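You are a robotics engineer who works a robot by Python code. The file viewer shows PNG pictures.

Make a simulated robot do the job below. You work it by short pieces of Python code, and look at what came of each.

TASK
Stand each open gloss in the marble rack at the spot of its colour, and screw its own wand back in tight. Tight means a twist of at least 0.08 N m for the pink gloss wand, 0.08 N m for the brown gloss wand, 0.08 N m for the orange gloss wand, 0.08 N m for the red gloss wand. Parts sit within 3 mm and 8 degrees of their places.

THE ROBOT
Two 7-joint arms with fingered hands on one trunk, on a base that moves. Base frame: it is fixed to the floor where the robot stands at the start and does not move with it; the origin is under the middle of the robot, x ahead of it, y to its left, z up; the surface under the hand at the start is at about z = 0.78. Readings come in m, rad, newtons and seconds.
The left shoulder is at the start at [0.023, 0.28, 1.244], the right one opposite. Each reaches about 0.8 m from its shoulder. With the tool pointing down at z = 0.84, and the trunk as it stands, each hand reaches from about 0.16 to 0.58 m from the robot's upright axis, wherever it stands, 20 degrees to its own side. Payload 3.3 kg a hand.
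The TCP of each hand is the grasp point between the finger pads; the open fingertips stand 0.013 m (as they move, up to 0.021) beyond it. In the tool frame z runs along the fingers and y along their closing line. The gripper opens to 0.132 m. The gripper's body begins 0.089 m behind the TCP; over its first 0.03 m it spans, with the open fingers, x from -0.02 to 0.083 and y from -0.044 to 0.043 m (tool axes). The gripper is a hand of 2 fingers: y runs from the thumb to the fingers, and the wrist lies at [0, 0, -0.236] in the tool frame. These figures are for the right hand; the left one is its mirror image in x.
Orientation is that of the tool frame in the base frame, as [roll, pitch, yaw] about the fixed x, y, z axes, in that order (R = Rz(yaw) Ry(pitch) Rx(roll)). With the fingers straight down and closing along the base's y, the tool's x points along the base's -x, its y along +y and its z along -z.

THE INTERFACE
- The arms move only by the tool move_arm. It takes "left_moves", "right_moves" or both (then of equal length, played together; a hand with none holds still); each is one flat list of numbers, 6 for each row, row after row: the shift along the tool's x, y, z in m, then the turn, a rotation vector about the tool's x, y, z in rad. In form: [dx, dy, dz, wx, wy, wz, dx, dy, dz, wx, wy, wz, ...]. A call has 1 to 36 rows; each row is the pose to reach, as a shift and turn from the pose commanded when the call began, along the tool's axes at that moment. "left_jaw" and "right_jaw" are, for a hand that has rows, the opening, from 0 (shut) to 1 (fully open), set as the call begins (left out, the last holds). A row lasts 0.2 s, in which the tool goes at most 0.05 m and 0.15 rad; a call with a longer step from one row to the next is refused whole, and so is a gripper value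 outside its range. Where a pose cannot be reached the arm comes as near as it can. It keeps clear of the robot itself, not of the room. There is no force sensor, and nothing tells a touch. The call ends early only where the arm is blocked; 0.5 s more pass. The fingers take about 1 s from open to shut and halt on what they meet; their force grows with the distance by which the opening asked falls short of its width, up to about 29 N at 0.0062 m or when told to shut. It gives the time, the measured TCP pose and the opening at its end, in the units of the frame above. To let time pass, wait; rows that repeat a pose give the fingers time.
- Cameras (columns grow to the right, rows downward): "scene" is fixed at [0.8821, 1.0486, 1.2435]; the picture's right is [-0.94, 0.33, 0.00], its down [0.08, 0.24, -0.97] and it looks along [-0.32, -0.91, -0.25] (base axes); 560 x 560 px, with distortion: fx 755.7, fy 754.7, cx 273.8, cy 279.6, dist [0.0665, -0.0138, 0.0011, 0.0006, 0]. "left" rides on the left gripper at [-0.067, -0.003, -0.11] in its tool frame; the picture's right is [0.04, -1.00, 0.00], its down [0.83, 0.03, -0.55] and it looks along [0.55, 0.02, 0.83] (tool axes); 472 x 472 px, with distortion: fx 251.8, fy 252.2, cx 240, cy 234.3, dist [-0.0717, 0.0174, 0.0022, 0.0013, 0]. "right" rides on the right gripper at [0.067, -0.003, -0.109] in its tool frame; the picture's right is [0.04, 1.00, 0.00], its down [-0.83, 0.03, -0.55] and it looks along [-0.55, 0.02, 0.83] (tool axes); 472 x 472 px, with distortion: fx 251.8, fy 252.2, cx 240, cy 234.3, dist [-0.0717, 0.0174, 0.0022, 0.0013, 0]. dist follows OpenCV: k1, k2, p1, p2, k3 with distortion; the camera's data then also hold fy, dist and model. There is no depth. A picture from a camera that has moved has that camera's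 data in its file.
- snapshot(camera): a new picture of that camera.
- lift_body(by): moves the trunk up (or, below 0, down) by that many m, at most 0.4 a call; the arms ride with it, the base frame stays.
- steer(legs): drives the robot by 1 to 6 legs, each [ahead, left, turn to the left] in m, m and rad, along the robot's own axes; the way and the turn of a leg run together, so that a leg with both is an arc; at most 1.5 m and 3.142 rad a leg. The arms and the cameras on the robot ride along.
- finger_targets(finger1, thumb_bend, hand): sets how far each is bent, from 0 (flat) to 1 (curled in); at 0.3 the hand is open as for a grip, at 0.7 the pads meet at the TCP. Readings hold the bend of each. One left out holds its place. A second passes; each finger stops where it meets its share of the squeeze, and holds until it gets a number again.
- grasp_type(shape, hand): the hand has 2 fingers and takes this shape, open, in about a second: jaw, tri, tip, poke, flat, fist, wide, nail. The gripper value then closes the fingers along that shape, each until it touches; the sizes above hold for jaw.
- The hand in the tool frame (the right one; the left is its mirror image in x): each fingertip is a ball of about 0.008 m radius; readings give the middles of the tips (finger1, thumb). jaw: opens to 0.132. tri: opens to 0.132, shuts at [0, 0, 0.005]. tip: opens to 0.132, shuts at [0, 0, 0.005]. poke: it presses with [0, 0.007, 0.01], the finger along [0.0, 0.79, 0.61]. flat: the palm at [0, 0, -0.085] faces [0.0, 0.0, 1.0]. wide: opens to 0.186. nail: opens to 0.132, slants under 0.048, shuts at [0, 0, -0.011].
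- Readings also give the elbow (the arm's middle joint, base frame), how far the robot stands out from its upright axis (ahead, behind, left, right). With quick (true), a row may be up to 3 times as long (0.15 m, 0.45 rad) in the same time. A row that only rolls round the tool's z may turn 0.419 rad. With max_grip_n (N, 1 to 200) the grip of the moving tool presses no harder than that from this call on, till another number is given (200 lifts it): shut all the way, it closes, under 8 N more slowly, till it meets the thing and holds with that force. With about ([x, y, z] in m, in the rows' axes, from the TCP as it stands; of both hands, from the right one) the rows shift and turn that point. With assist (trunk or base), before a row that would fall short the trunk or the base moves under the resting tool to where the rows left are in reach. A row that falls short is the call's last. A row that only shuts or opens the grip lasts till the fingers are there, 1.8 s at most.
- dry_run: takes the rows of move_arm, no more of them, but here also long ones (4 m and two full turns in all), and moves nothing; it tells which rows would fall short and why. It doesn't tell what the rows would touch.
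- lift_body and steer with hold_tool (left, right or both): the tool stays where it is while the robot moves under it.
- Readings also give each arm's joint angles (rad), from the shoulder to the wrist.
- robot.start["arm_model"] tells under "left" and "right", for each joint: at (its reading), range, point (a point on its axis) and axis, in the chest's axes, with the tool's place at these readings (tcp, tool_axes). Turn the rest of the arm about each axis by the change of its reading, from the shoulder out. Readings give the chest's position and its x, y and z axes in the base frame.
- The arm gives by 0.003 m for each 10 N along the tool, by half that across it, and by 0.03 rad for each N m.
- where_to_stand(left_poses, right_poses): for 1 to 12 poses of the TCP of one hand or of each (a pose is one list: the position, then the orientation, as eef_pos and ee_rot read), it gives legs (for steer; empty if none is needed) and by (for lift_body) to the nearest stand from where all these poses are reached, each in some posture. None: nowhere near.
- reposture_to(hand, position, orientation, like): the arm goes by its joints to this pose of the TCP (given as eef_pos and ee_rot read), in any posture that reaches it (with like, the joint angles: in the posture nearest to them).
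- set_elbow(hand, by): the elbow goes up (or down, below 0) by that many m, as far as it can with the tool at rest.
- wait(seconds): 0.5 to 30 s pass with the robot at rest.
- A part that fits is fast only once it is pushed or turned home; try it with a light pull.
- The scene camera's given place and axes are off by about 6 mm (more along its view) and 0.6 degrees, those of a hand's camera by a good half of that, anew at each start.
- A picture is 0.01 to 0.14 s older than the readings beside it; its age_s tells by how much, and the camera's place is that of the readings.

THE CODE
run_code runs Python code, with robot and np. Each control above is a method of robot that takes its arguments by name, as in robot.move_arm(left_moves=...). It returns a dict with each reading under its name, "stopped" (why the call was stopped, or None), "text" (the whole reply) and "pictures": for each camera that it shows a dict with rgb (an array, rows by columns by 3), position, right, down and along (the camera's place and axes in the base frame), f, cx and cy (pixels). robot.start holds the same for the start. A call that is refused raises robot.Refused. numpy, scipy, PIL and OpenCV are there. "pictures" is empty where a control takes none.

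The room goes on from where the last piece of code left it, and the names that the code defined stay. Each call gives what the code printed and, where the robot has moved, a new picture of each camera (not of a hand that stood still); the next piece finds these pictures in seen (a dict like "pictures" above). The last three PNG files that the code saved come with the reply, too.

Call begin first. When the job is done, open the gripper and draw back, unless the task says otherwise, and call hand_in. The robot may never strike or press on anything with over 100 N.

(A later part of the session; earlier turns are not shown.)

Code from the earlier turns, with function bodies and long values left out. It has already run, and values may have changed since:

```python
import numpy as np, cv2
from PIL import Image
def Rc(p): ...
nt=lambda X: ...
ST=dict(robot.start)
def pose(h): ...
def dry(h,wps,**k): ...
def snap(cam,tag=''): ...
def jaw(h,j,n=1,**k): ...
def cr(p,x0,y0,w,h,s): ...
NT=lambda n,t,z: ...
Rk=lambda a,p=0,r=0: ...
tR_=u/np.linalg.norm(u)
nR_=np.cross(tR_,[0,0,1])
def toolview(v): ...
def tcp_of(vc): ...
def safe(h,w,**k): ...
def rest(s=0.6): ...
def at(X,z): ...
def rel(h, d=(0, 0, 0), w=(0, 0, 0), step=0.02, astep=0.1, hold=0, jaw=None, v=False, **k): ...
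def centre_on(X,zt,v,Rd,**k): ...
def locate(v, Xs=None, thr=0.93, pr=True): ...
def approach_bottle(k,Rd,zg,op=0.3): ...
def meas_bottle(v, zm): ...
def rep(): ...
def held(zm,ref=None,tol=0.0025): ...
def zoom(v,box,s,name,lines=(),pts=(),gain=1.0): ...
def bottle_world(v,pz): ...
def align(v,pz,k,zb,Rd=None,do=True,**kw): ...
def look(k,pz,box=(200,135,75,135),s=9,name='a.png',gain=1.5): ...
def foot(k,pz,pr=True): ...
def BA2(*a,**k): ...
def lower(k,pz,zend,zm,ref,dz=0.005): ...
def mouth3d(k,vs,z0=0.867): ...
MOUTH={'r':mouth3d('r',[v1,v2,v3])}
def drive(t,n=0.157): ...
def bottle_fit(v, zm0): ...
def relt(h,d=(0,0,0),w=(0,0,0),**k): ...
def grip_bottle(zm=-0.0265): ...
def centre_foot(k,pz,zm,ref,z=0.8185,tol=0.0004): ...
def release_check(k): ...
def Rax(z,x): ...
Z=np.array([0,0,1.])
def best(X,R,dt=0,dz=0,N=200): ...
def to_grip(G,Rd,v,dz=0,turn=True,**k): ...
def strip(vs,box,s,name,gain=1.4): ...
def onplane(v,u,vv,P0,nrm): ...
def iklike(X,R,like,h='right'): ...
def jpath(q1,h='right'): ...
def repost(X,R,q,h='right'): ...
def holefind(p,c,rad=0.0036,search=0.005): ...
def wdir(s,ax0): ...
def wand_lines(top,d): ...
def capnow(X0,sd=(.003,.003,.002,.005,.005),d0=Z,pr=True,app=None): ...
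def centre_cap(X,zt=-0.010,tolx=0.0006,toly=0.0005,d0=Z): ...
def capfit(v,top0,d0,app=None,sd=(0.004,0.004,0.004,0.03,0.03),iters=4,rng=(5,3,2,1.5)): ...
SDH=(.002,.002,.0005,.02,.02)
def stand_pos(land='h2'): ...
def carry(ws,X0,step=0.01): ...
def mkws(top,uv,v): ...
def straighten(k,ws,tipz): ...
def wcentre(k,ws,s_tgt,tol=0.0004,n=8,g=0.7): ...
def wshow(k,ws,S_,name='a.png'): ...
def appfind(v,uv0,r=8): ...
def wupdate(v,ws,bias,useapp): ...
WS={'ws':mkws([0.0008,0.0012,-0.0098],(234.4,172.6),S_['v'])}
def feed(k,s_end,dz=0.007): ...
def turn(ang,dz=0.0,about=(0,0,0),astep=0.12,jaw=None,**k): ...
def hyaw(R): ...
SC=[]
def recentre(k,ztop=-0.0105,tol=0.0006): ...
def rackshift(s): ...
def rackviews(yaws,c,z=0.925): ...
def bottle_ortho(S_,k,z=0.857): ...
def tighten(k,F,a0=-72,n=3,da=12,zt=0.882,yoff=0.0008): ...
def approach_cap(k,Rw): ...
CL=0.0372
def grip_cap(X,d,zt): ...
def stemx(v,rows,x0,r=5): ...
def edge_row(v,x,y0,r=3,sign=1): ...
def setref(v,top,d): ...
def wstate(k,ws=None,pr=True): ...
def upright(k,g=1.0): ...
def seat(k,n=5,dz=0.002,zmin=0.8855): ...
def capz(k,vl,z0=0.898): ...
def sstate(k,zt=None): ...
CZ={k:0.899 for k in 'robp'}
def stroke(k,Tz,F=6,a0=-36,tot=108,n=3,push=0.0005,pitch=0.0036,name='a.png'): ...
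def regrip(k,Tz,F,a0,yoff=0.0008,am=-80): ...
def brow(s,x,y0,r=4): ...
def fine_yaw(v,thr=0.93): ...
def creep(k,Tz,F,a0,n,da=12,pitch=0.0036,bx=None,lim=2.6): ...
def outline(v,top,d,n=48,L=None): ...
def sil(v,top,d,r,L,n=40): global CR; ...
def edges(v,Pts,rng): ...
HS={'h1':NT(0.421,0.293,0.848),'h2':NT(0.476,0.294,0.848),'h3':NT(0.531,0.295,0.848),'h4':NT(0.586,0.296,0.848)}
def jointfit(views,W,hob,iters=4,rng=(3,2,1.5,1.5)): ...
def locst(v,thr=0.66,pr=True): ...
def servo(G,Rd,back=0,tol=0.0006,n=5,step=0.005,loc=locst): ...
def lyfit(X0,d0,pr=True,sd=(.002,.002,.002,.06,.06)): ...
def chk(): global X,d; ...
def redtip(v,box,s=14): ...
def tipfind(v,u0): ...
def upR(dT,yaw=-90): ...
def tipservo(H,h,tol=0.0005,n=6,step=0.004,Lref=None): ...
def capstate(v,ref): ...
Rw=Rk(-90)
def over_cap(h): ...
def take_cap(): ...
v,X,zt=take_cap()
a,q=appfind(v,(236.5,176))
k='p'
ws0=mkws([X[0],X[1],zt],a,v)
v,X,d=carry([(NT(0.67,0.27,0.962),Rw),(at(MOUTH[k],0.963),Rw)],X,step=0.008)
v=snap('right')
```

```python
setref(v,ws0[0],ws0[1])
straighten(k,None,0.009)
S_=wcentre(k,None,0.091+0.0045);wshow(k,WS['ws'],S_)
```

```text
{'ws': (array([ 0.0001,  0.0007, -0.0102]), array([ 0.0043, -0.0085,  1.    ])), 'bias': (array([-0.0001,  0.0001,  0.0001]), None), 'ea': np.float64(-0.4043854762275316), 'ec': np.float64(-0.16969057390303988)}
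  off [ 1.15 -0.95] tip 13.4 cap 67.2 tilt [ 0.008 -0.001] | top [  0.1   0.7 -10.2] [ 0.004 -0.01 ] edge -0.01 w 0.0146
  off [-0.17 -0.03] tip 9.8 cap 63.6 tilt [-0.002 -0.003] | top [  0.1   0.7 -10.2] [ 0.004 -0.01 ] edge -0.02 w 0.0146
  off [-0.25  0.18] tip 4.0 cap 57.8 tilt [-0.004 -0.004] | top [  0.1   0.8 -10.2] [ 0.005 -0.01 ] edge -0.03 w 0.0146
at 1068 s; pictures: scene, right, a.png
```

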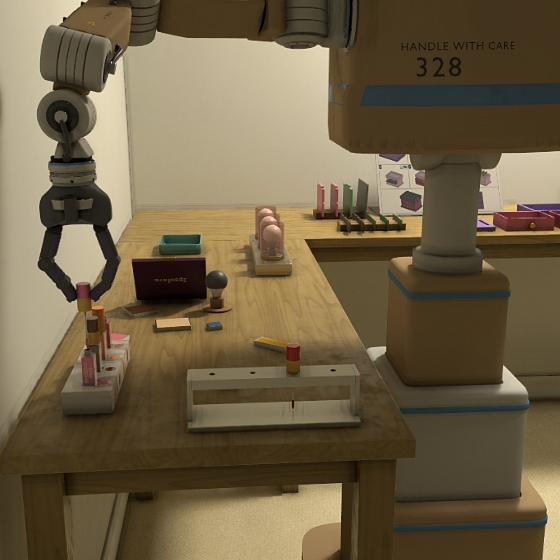

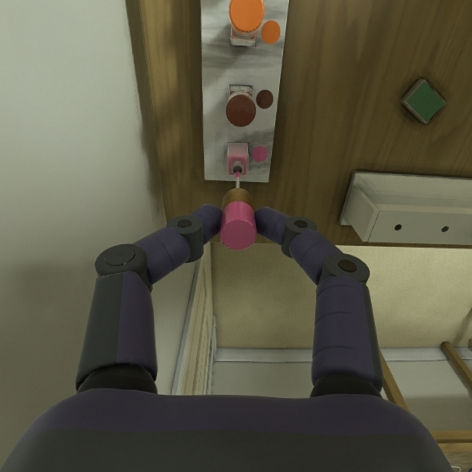

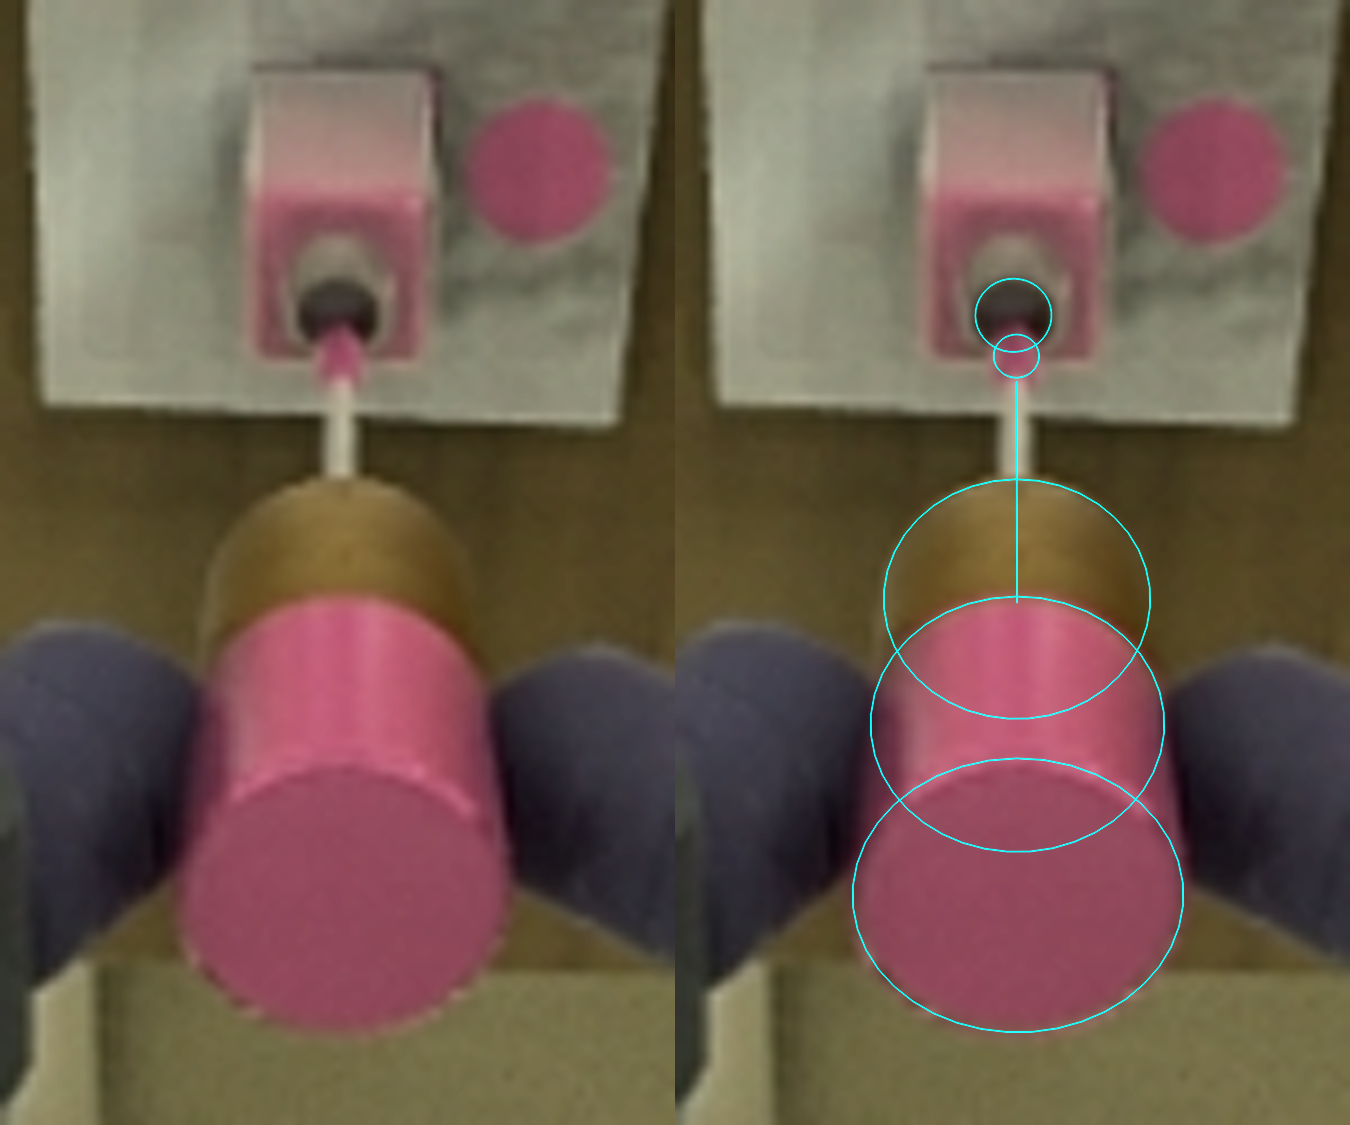

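```python
S_=feed(k,0.091-0.016,dz=0.005);wshow(k,WS['ws'],S_)
```

```text
off [-0.31  0.14] tip 4.0 cap 57.8 tilt [-0.004 -0.004] | top [  0.1   0.8 -10.2] [ 0.005 -0.009] edge 0.00 w 0.0146
  off [-1.05  0.58] tip 0.2 cap 54.0 tilt [-0.007 -0.004] | top [  0.    0.8 -10.2] [ 0.005 -0.006] edge 0.10 w 0.0146
  off [ 0.88 -0.43] tip -4.9 cap 48.9 tilt [-0.006 -0.002] | top [  0.    0.7 -10.2] [ 0.005 -0.006] edge 0.04 w 0.0146
  off [-0.94 -0.26] tip -10.6 cap 43.2 tilt [-0.017 -0.004] | top [ -0.    0.6 -10.2] [0.005 0.006] edge -0.01 w 0.0147
  off [-2.55 -0.01] tip -16.0 cap 37.8 tilt [-0.065 -0.004] | top [ -0.1  -0.8 -10.2] [0.005 0.054] edge 0.28 w 0.015
at 1073 s; pictures: scene, right, b.png, a.png
```

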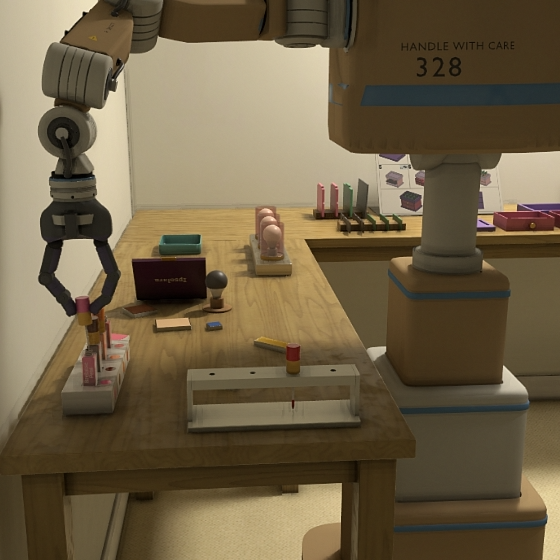

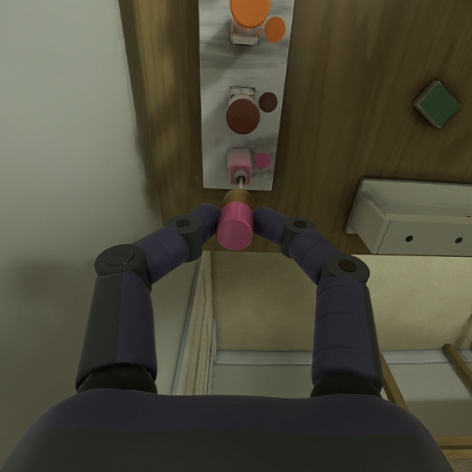

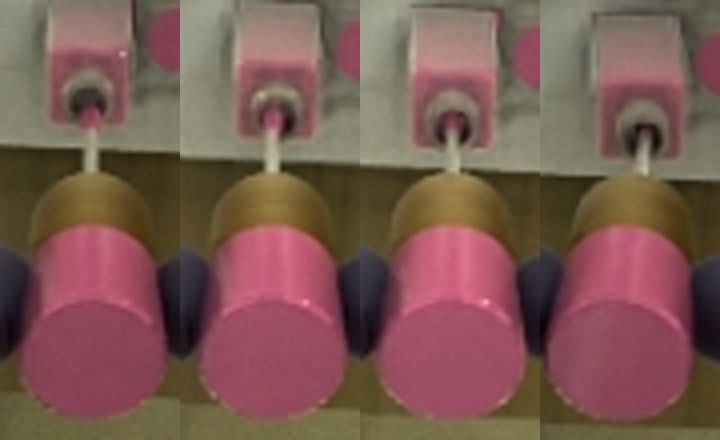

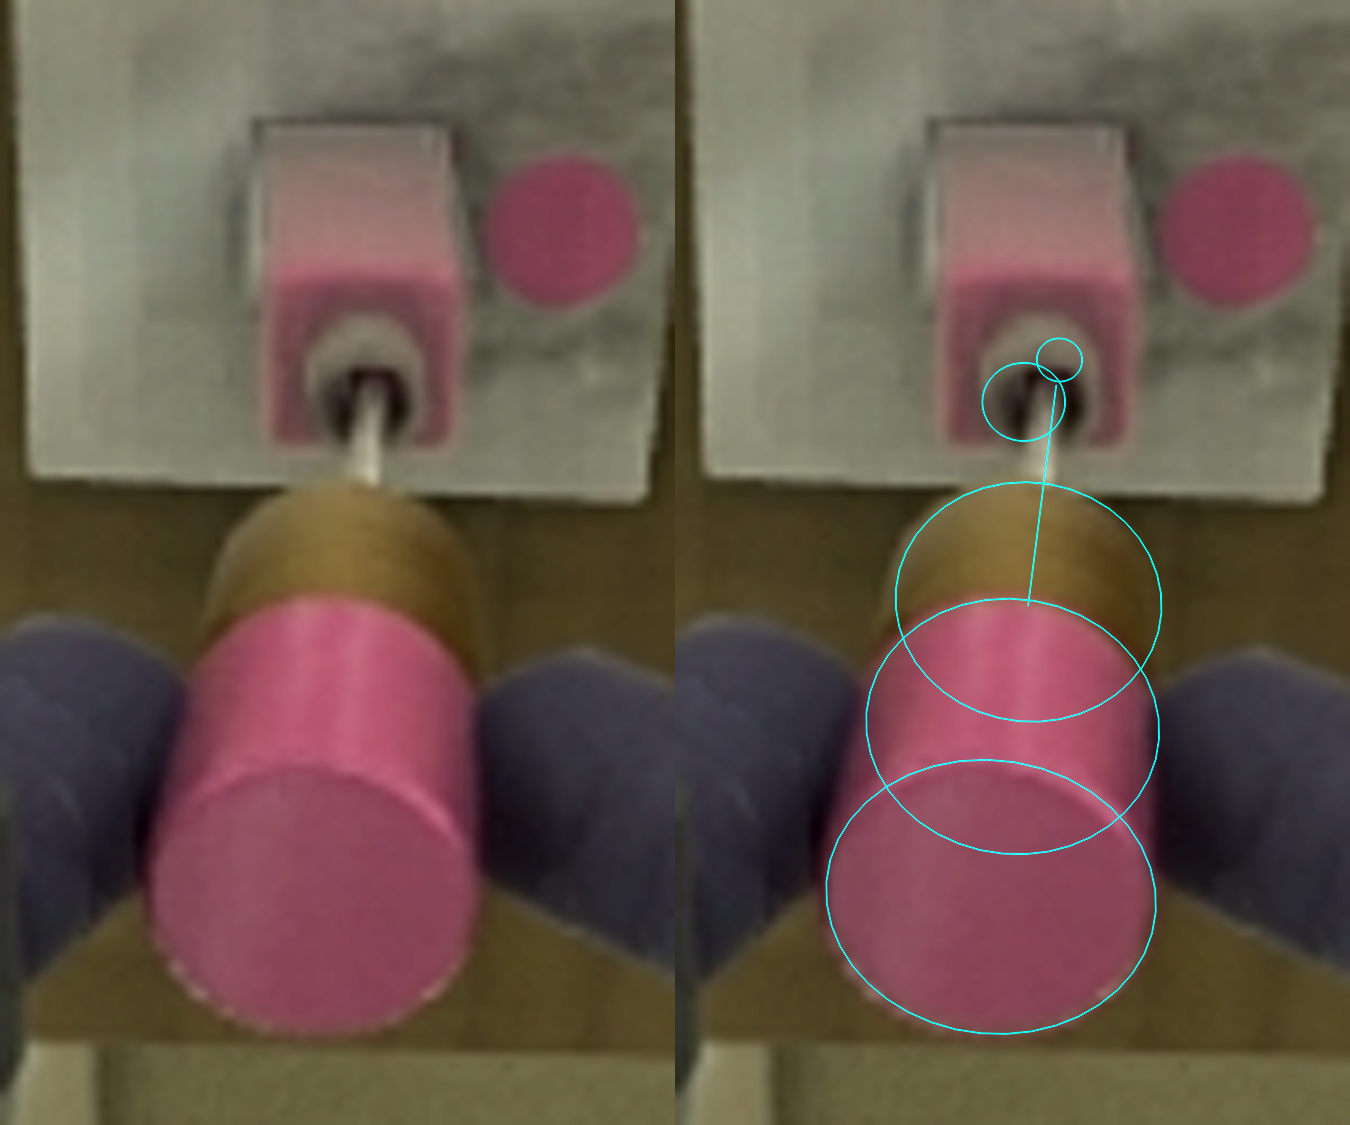

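```python
upright(k,0.8);S_=wstate(k);wshow(k,WS['ws'],S_);print(np.round(np.ravel(ST['right_fingertips'])*1e3,1))
```

```text
off [-2.62 -0.  ] tip -16.0 cap 37.8 tilt [-0.072 -0.004] | top [ -0.1  -1.2 -10.2] [0.005 0.06 ] edge 0.09 w 0.015
  off [-0.56  0.02] tip -15.4 cap 38.4 tilt [-0.012 -0.   ] | top [ -0.   -1.1 -10.2] [0.005 0.053] edge -0.20 w 0.0143
[  0.6  15.2   5.1   0.4 -16.2   3.9]
at 1075 s; pictures: scene, right, a.png
```

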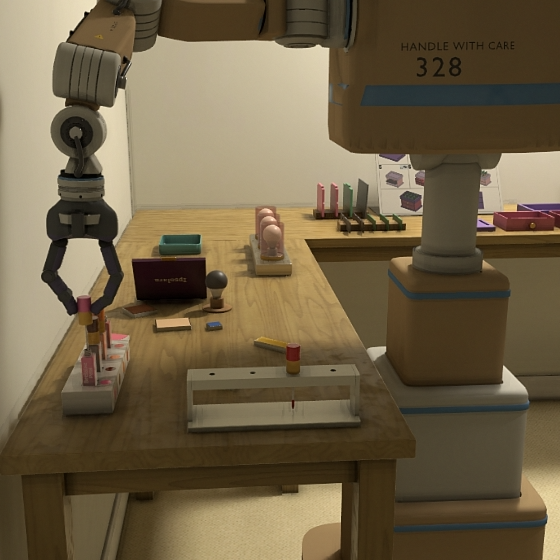

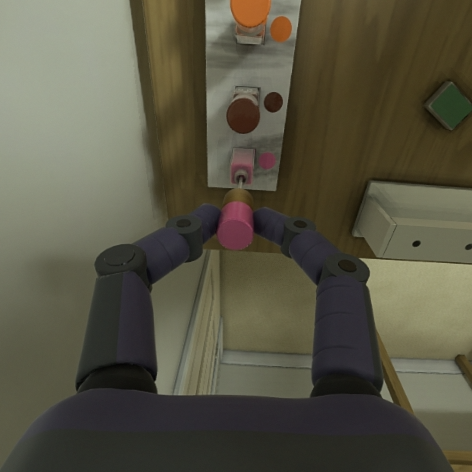

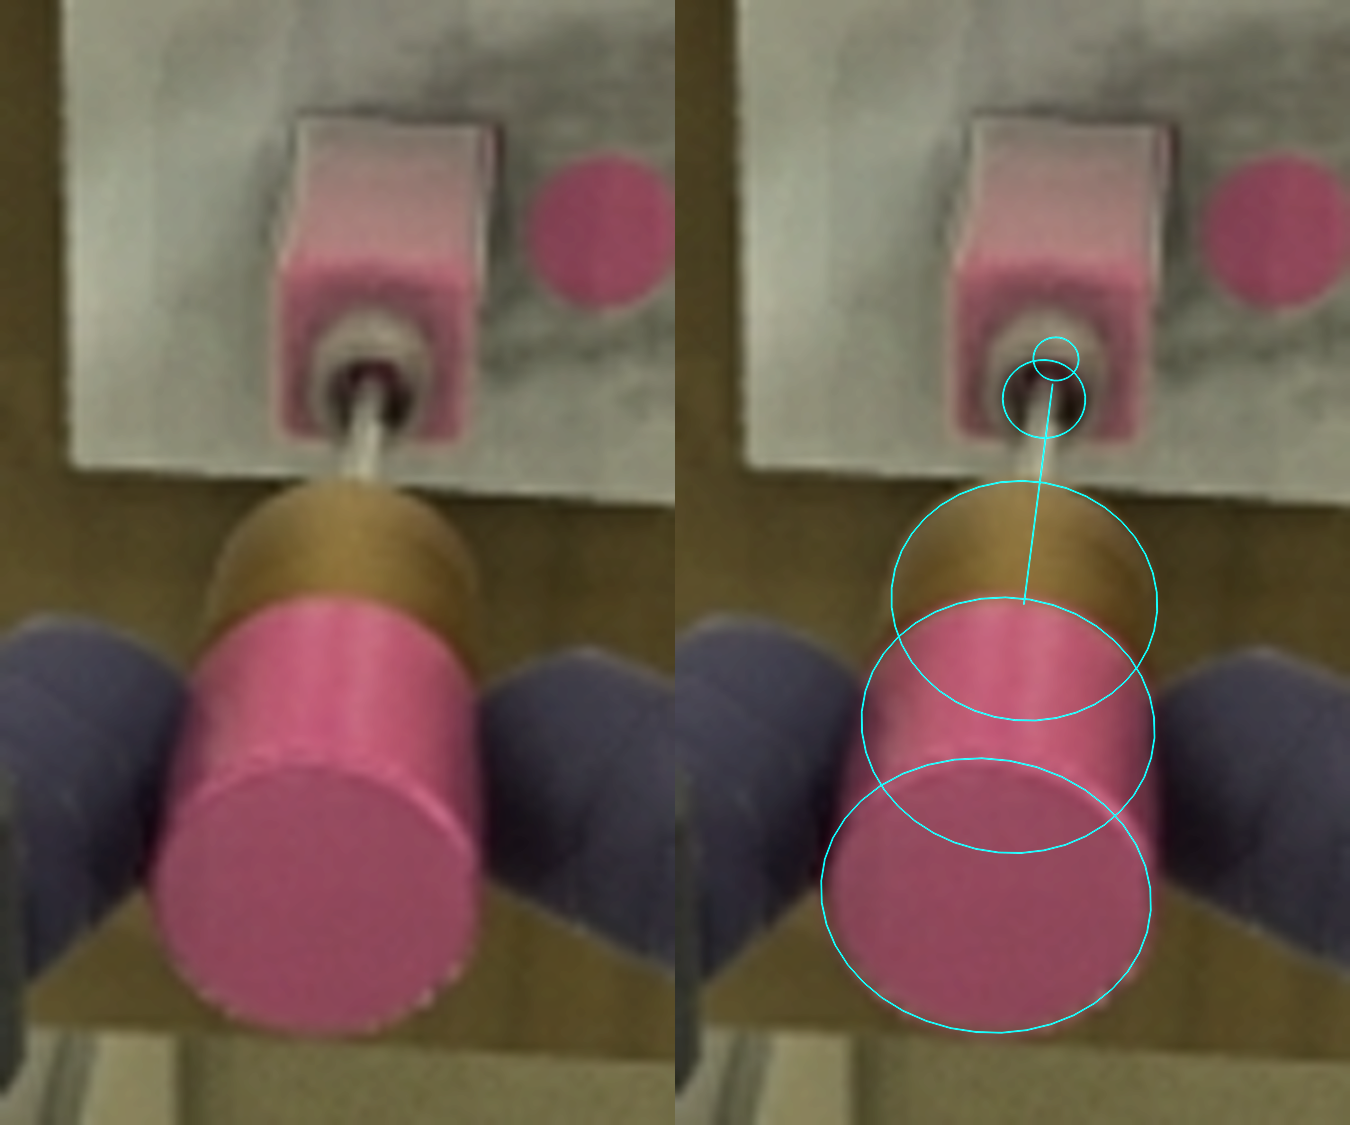

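```python
_ws_old=wstate
def wstate(k,ws=None,pr=True):
    top0,d0=WS['ws']
    s_prev=WS.get('s',1)
    if s_prev>0.079: 
        S=_ws_old(k,pr=pr);WS['s']=S['s'];return S
    v=snap('right','wand');vl=locate(v,pr=False);T,R=tcp_of(vl);tv=toolview(v)
    X,dd=top0+WS['bias'][0],d0+WS['db']
    for i in range(2): X,dd,_=capfit(tv,[X[0],X[1],top0[2]],dd/np.linalg.norm(dd),sd=(.003,.003,.0002,.04,.04))
    t_=X-WS['bias'][0];t_[2]=top0[2];dn=d0.copy();dn[1]=0.4*d0[1]+0.6*(dd-WS['db'])[1];dn/=np.linalg.norm(dn)
    WS['ws']=ws=(t_,dn);top=T+R@t_;d=R@dn
    s=(MOUTH[k][2]-top[2])/d[2];sc=np.clip(s,CL,0.091);e=(top+d*sc-MOUTH[k])*[1,1,0];WS['s']=s
    if pr: print('  off',np.round([e@nR_*1e3,e@tR_*1e3],2),'cap %.1f'%((s-CL)*1e3),'tilt',np.round([d@nR_,d@tR_],3),'| top',np.round(t_*1e3,1),np.round(dn[:2],3),'fit',np.round(dd[:2],3),'w',ST['right_gripper_width'])
    return dict(v=v,vl=vl,T=T,R=R,top=top,d=d,e=e,s=s,X=X,dd=dd)
def setdb(v,top,d):
    d=np.array(d,float);d/=np.linalg.norm(d);X,dd=np.array(top,float),d
    for i in range(3): X,dd,_=capfit(toolview(v),[X[0],X[1],top[2]],dd,sd=(.003,.003,.0002,.04,.04))
    WS.update(ws=(np.array(top,float),d),bias=(X-top,None),db=dd-d,s=0.075);print(X,dd)
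setdb(S_['v'],[0.0,-0.0008,-0.0102],[0.005,0.046,1])
S_=feed(k,CL+0.004,dz=0.007)
S_=wcentre(k,None,CL+0.003);wshow(k,WS['ws'],S_);print(S_['T'])
```

```text
[-0.0002 -0.0007 -0.0102] [0.0173 0.033  0.9993]
  off [-0.32  0.04] cap 38.4 tilt [-0.004 -0.   ] | top [ -0.   -0.8 -10.2] [0.005 0.046] fit [0.018 0.033] w 0.0143
  off [-1.08 -0.97] cap 30.9 tilt [-0.007  0.   ] | top [ -0.2  -0.8 -10.2] [0.005 0.048] fit [0.031 0.037] w 0.0143
  off [ 1.05 -0.54] cap 24.8 tilt [ 0.006 -0.   ] | top [ -0.1  -0.1 -10.2] [0.005 0.037] fit [0.023 0.016] w 0.0142
  off [0.17 0.82] cap 18.2 tilt [ 0.011 -0.   ] | top [ -0.1  -0.1 -10.2] [0.005 0.031] fit [0.025 0.014] w 0.0142
  off [0.29 0.4 ] cap 11.1 tilt [ 0.016 -0.001] | top [ -0.1  -0.  -10.2] [0.005 0.027] fit [0.023 0.011] w 0.0142
  off [-0.9  -0.32] cap 3.5 tilt [ 0.018 -0.   ] | top [ -0.1  -0.  -10.2] [0.005 0.025] fit [0.022 0.011] w 0.0142
  off [-0.86 -0.35] cap 3.4 tilt [ 0.019 -0.   ] | top [ -0.1  -0.  -10.2] [0.005 0.024] fit [0.02 0.01] w 0.0142
  off [0.13 0.11] cap 2.3 tilt [ 0.025 -0.001] | top [  0.1   1.1 -10.2] [0.005 0.015] fit [ 0.021 -0.004] w 0.0136
[0.7967 0.0236 0.8956]
at 1083 s; pictures: scene, right, b.png, a.png
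```

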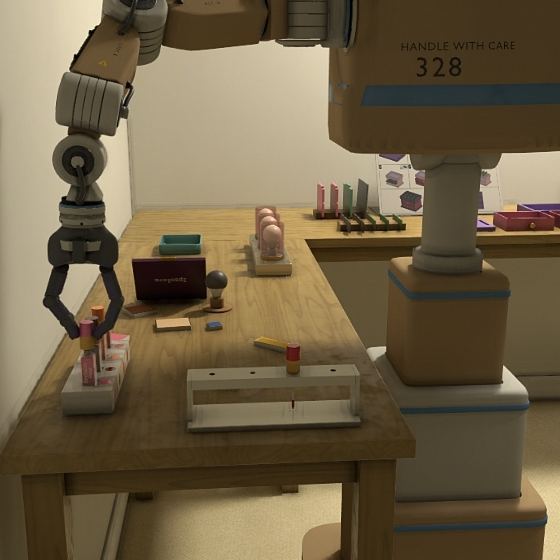

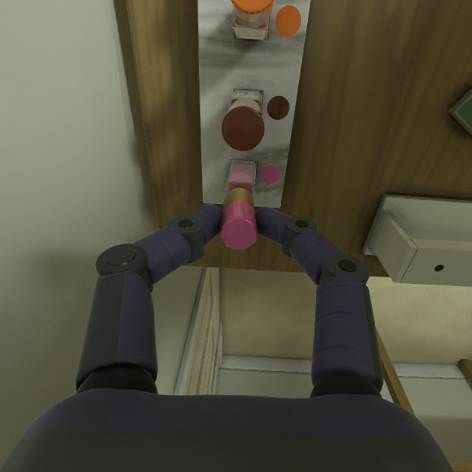

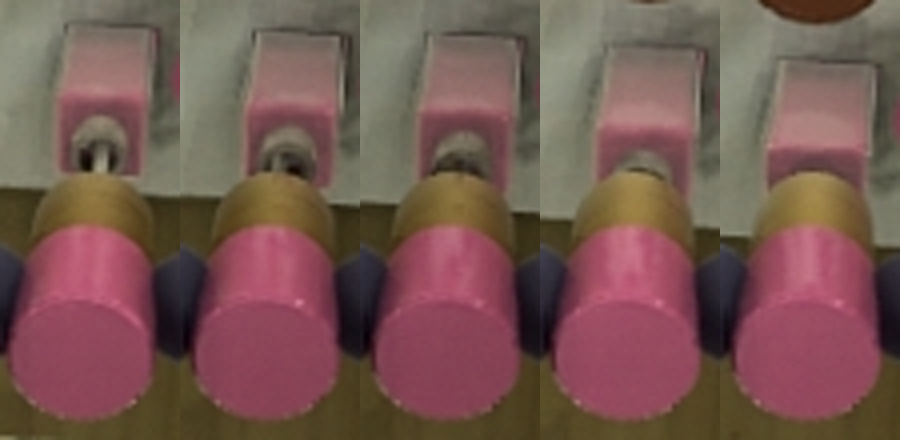

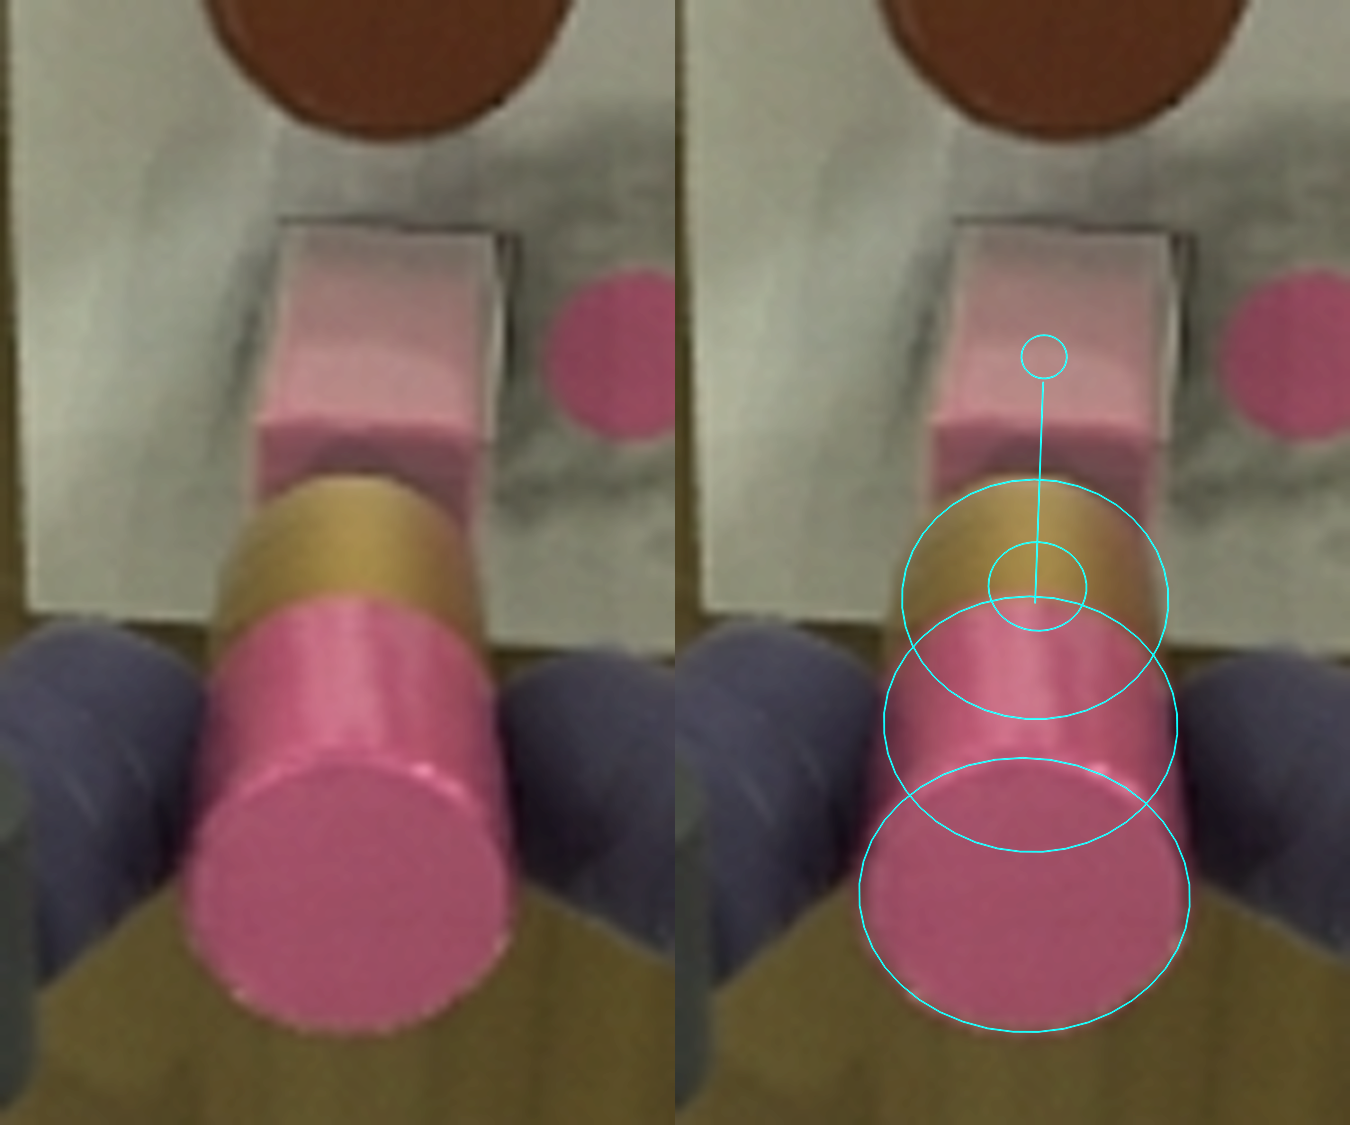

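```python
wstate(k);upright(k,1.0);S_=wstate(k)
if np.hypot(S_['d']@nR_,S_['d']@tR_)>0.012: upright(k,1.0)
S_=wcentre(k,None,CL+0.002,tol=0.0005);wshow(k,WS['ws'],S_,'b.png');print(S_['T'],S_['R'][:,2])
if np.hypot(S_['d']@nR_,S_['d']@tR_)<0.015: S_=seat(k,5,zmin=0.8875)
```

```text
off [0.27 0.09] cap 2.3 tilt [ 0.028 -0.001] | top [  0.1   1.1 -10.2] [0.005 0.012] fit [ 0.02  -0.004] w 0.0136
  off [0.32 0.09] cap 2.4 tilt [ 0.03  -0.001] | top [  0.1   1.1 -10.2] [0.005 0.01 ] fit [ 0.019 -0.004] w 0.0136
  off [1.   0.58] cap 3.0 tilt [0.008 0.005] | top [  0.    1.  -10.2] [0.005 0.008] fit [ 0.018 -0.006] w 0.0144
  off [1.05 0.58] cap 3.0 tilt [0.009 0.005] | top [  0.    0.9 -10.2] [0.005 0.007] fit [ 0.017 -0.006] w 0.0144
  off [ 0.11 -0.97] cap 1.8 tilt [0.009 0.004] | top [  0.    0.9 -10.2] [0.005 0.007] fit [ 0.018 -0.007] w 0.0144
  off [ 0.11 -0.98] cap 1.8 tilt [0.011 0.005] | top [  0.    1.  -10.2] [0.005 0.004] fit [ 0.018 -0.011] w 0.0144
  off [ 0.27 -0.4 ] cap 2.3 tilt [0.011 0.005] | top [  0.    1.  -10.2] [0.005 0.005] fit [ 0.019 -0.008] w 0.0144
[0.7968 0.0228 0.8955] [ 0.0173  0.0054 -0.9998]
  off [-0.59  0.32] cap 0.2 tilt [0.01  0.005] | top [  0.    0.9 -10.2] [0.005 0.006] fit [ 0.018 -0.007] w 0.0144
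     Tz 0.8935 cap px shift [-0.04  0.08] [ -0.5  15.7   5.2  -0.4 -14.6   5.6]
  off [-0.81  0.71] cap -2.2 tilt [0.01  0.004] | top [ -0.    1.  -10.2] [0.005 0.006] fit [ 0.022 -0.007] w 0.0144
     Tz 0.8910 cap px shift [-0.08  0.18] [ -0.5  15.7   5.2  -0.4 -14.6   5.6]
  off [-0.15  0.9 ] cap -3.8 tilt [-0.003  0.004] | top [ -0.3   0.6 -10.2] [0.005 0.018] fit [0.028 0.012] w 0.0145
     Tz 0.8894 cap px shift [-0.33  0.55] [ -0.5  15.7   5.2  -0.4 -14.6   5.6]
at 1092 s; pictures: scene, right, b.png, a.png
```

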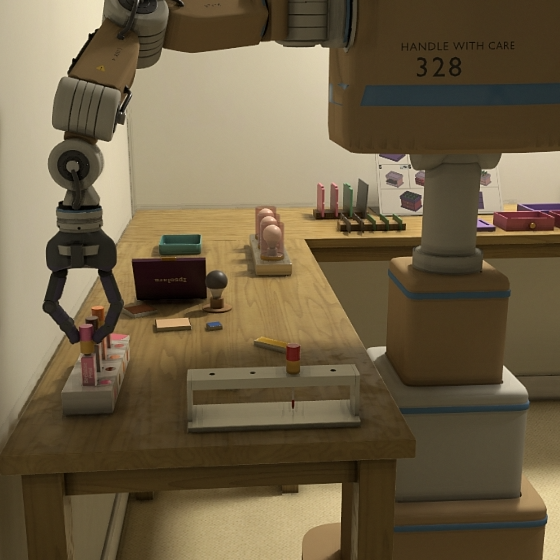

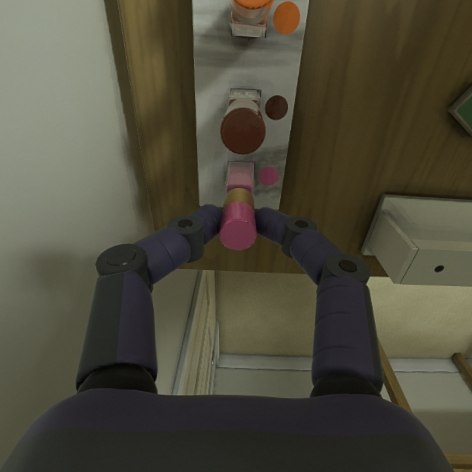

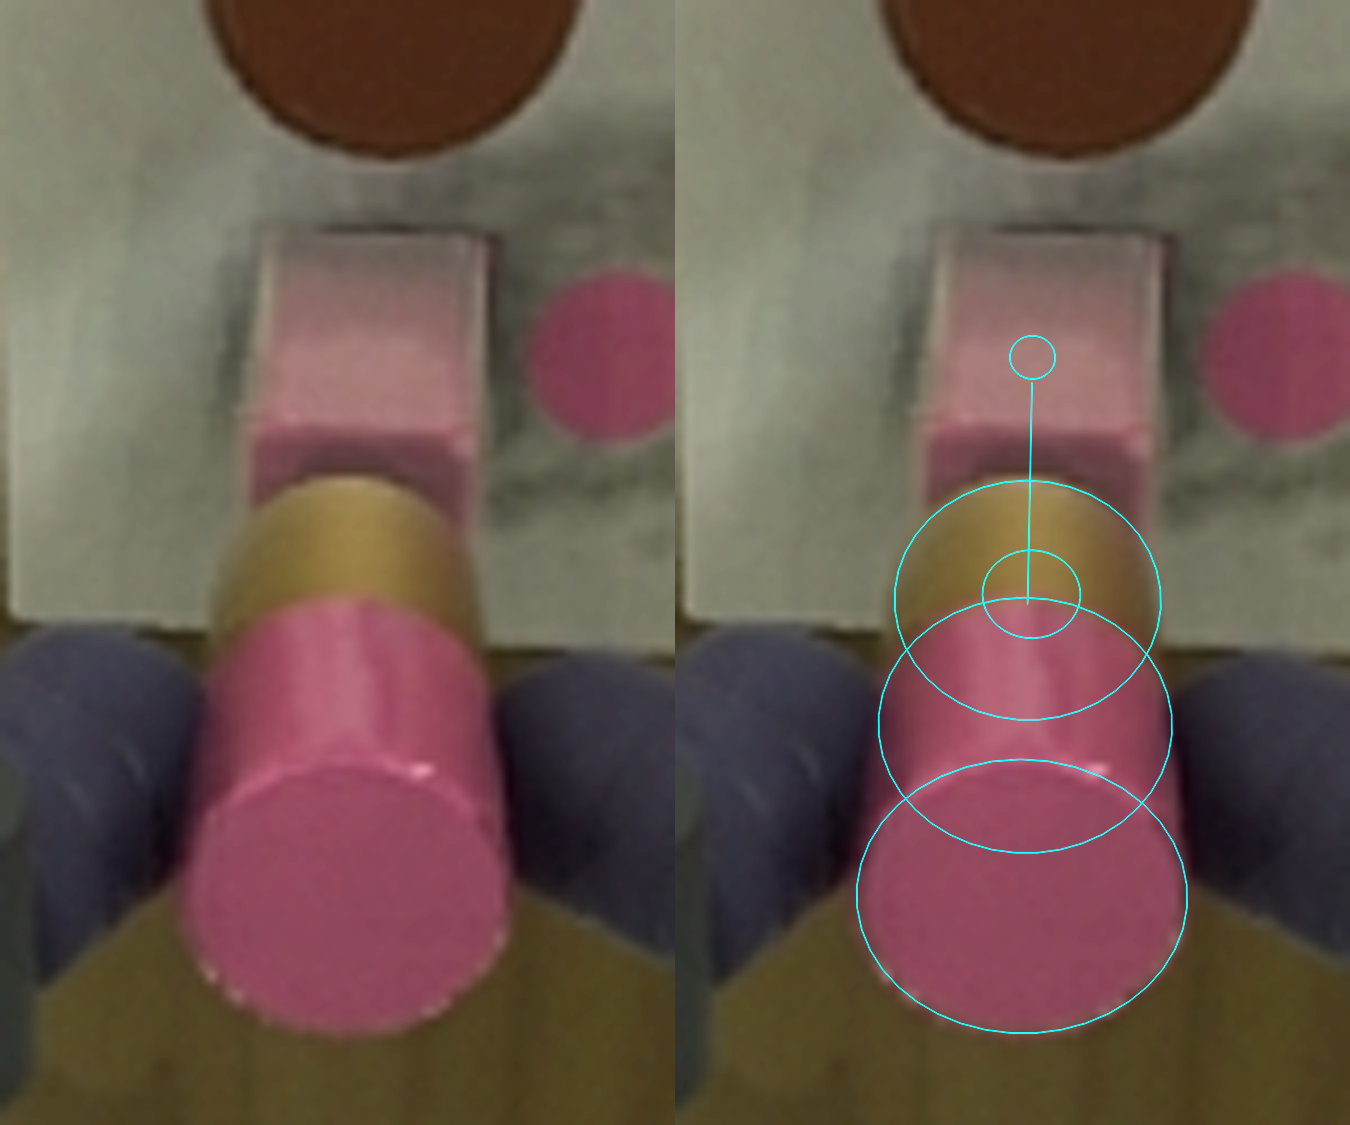

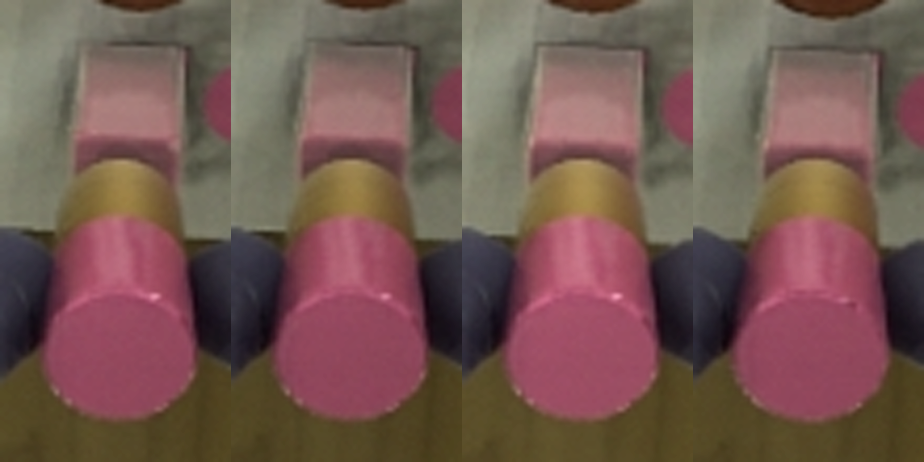

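```python
CZ[k]=0.8998;Ss=[sstate(k)];SP=[SC[-1]]
turn(np.radians(28),0.001,(-0.0002,0.0006,0),astep=0.1);rest(0.5);Ss.append(sstate(k))
turn(np.radians(28),0.0005,(-0.0002,0.0006,0),astep=0.1);rest(0.5);Ss.append(sstate(k))
strip([s['v'] for s in Ss],(195,130,85,135),3.3,'b.png')
Ss=stroke(k,0.8868,F=7,push=0.001);SP.append(SC[-5])
```

```text
yaw -89.8 q7 0.06 off [0.5 0.6] Tz 0.8894 capz 0.9007 tilt [0.015 0.009] fit [  0.6   0.7 -11.3] w 0.0145 rack [ 0.05 -0.02]
  yaw -117.7 q7 0.49 off [0.8 0.7] Tz 0.8900 capz 0.9018 tilt [0.014 0.006] fit [  0.8   0.8 -11.7] w 0.0146 rack [ 0.04 -0.02]
  yaw -146.2 q7 0.94 off [1.3 1.1] Tz 0.8887 capz 0.9020 tilt [0.012 0.005] fit [  1.3   1.  -13.1] w 0.015 rack [ 0.05 -0.04]
  yaw -80.1 q7 -0.13 off [0.4 0.3] Tz 0.8873 capz 0.9010 tilt [0.001 0.003] fit [  0.2   1.2 -13.8] w 0.0317 rack [ 0.04 -0.01]
no spots
  yaw -36.0 q7 -0.90 off [ 0.1 -0.8] Tz 0.8870 capz 0.9038 tilt [-0.001 -0.002] fit [ -0.9   0.3 -16.5] w 0.016 rack [ 0.04 -0.03]
  yaw -72.1 q7 -0.34 off [ 1. -1.] Tz 0.8859 capz 0.9021 tilt [ 0.    -0.002] fit [ -1.5   0.2 -15.9] w 0.0158 rack [ 0.01 -0.01]
  yaw -107.8 q7 0.23 off [-0.1 -0. ] Tz 0.8858 capz 0.9036 tilt [ 0.004 -0.001] fit [ -0.6   0.1 -17.5] w 0.0158 rack [ 0.03 -0.03]
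  yaw -144.0 q7 0.81 off [ 0.4 -0.3] Tz 0.8854 capz 0.9038 tilt [ 0.006 -0.001] fit [ -0.7   0.  -18. ] w 0.0158 rack [ 0.04 -0.02]
at 1113 s; pictures: scene, right, b.png, a.png
```

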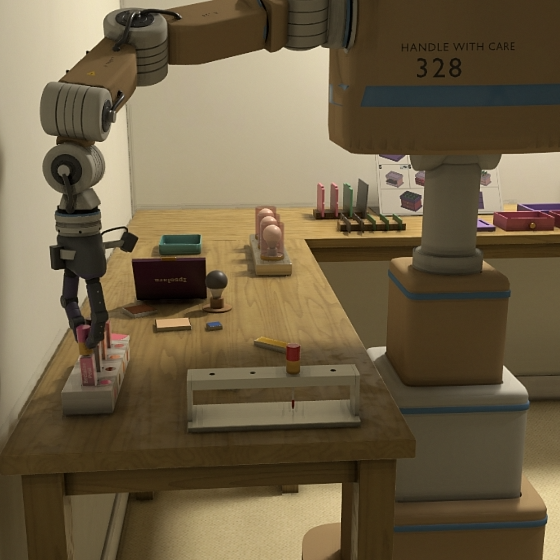

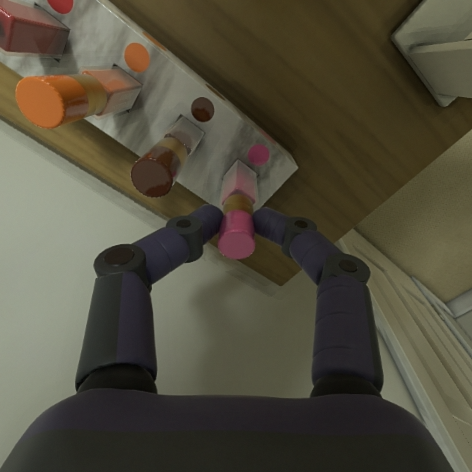

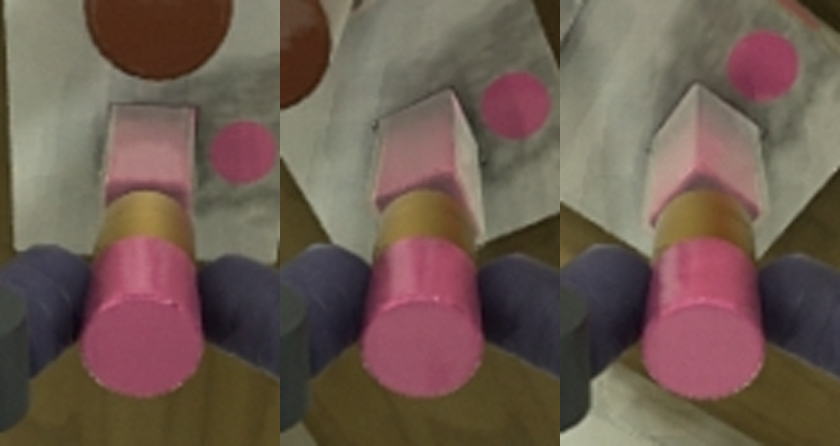

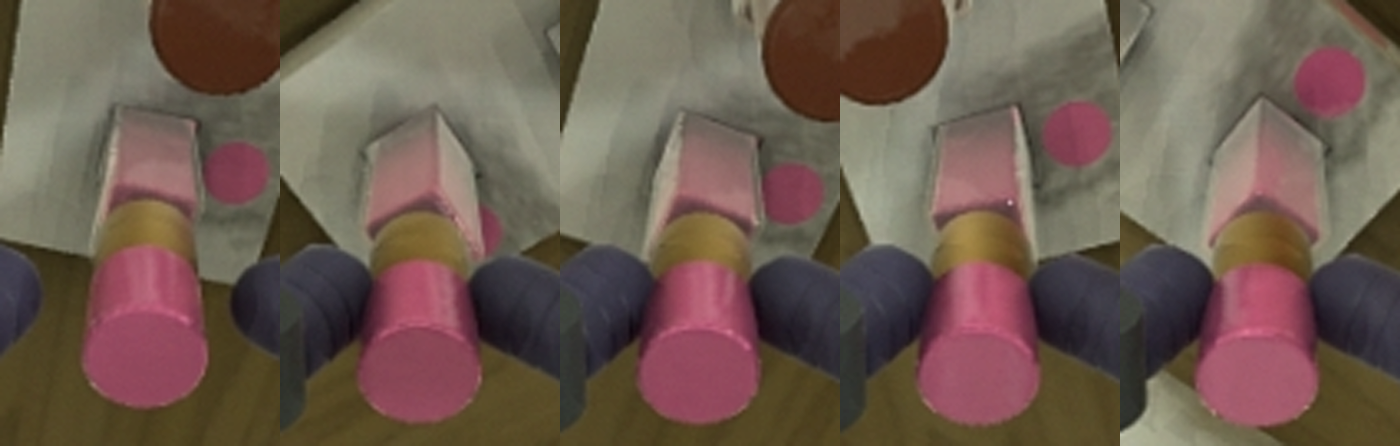

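```python
jaw('right',0.24);rest(0.5);S1=sstate(k);turn(np.radians(-54),about=(0,0.0008,0),astep=0.2);rest(0.5);S=sstate(k)
Image.fromarray(np.clip(np.hstack([cr(s,72,318,28,70,7) for s in [SP[0]]+SC[-7:]])*1.5,0,255).astype(np.uint8)).save('a.png')
strip([Ss[-1]['v'],S1['v'],S['v']],(195,130,85,135),5,'b.png')
```

```text
yaw -144.1 q7 0.81 off [ 0.8 -0.9] Tz 0.8851 capz 0.8989 tilt [ 0.007 -0.002] fit [  0.2   1.8 -13.8] w 0.0333 rack [ 0.03 -0.01]
  yaw -90.0 q7 -0.04 off [ 1.  -0.6] Tz 0.8847 capz 0.8997 tilt [ 0.002 -0.   ] fit [ -0.5   2.2 -15. ] w 0.0333 rack [ 0.   -0.02]
at 1116 s; pictures: scene, right, a.png, b.png
```

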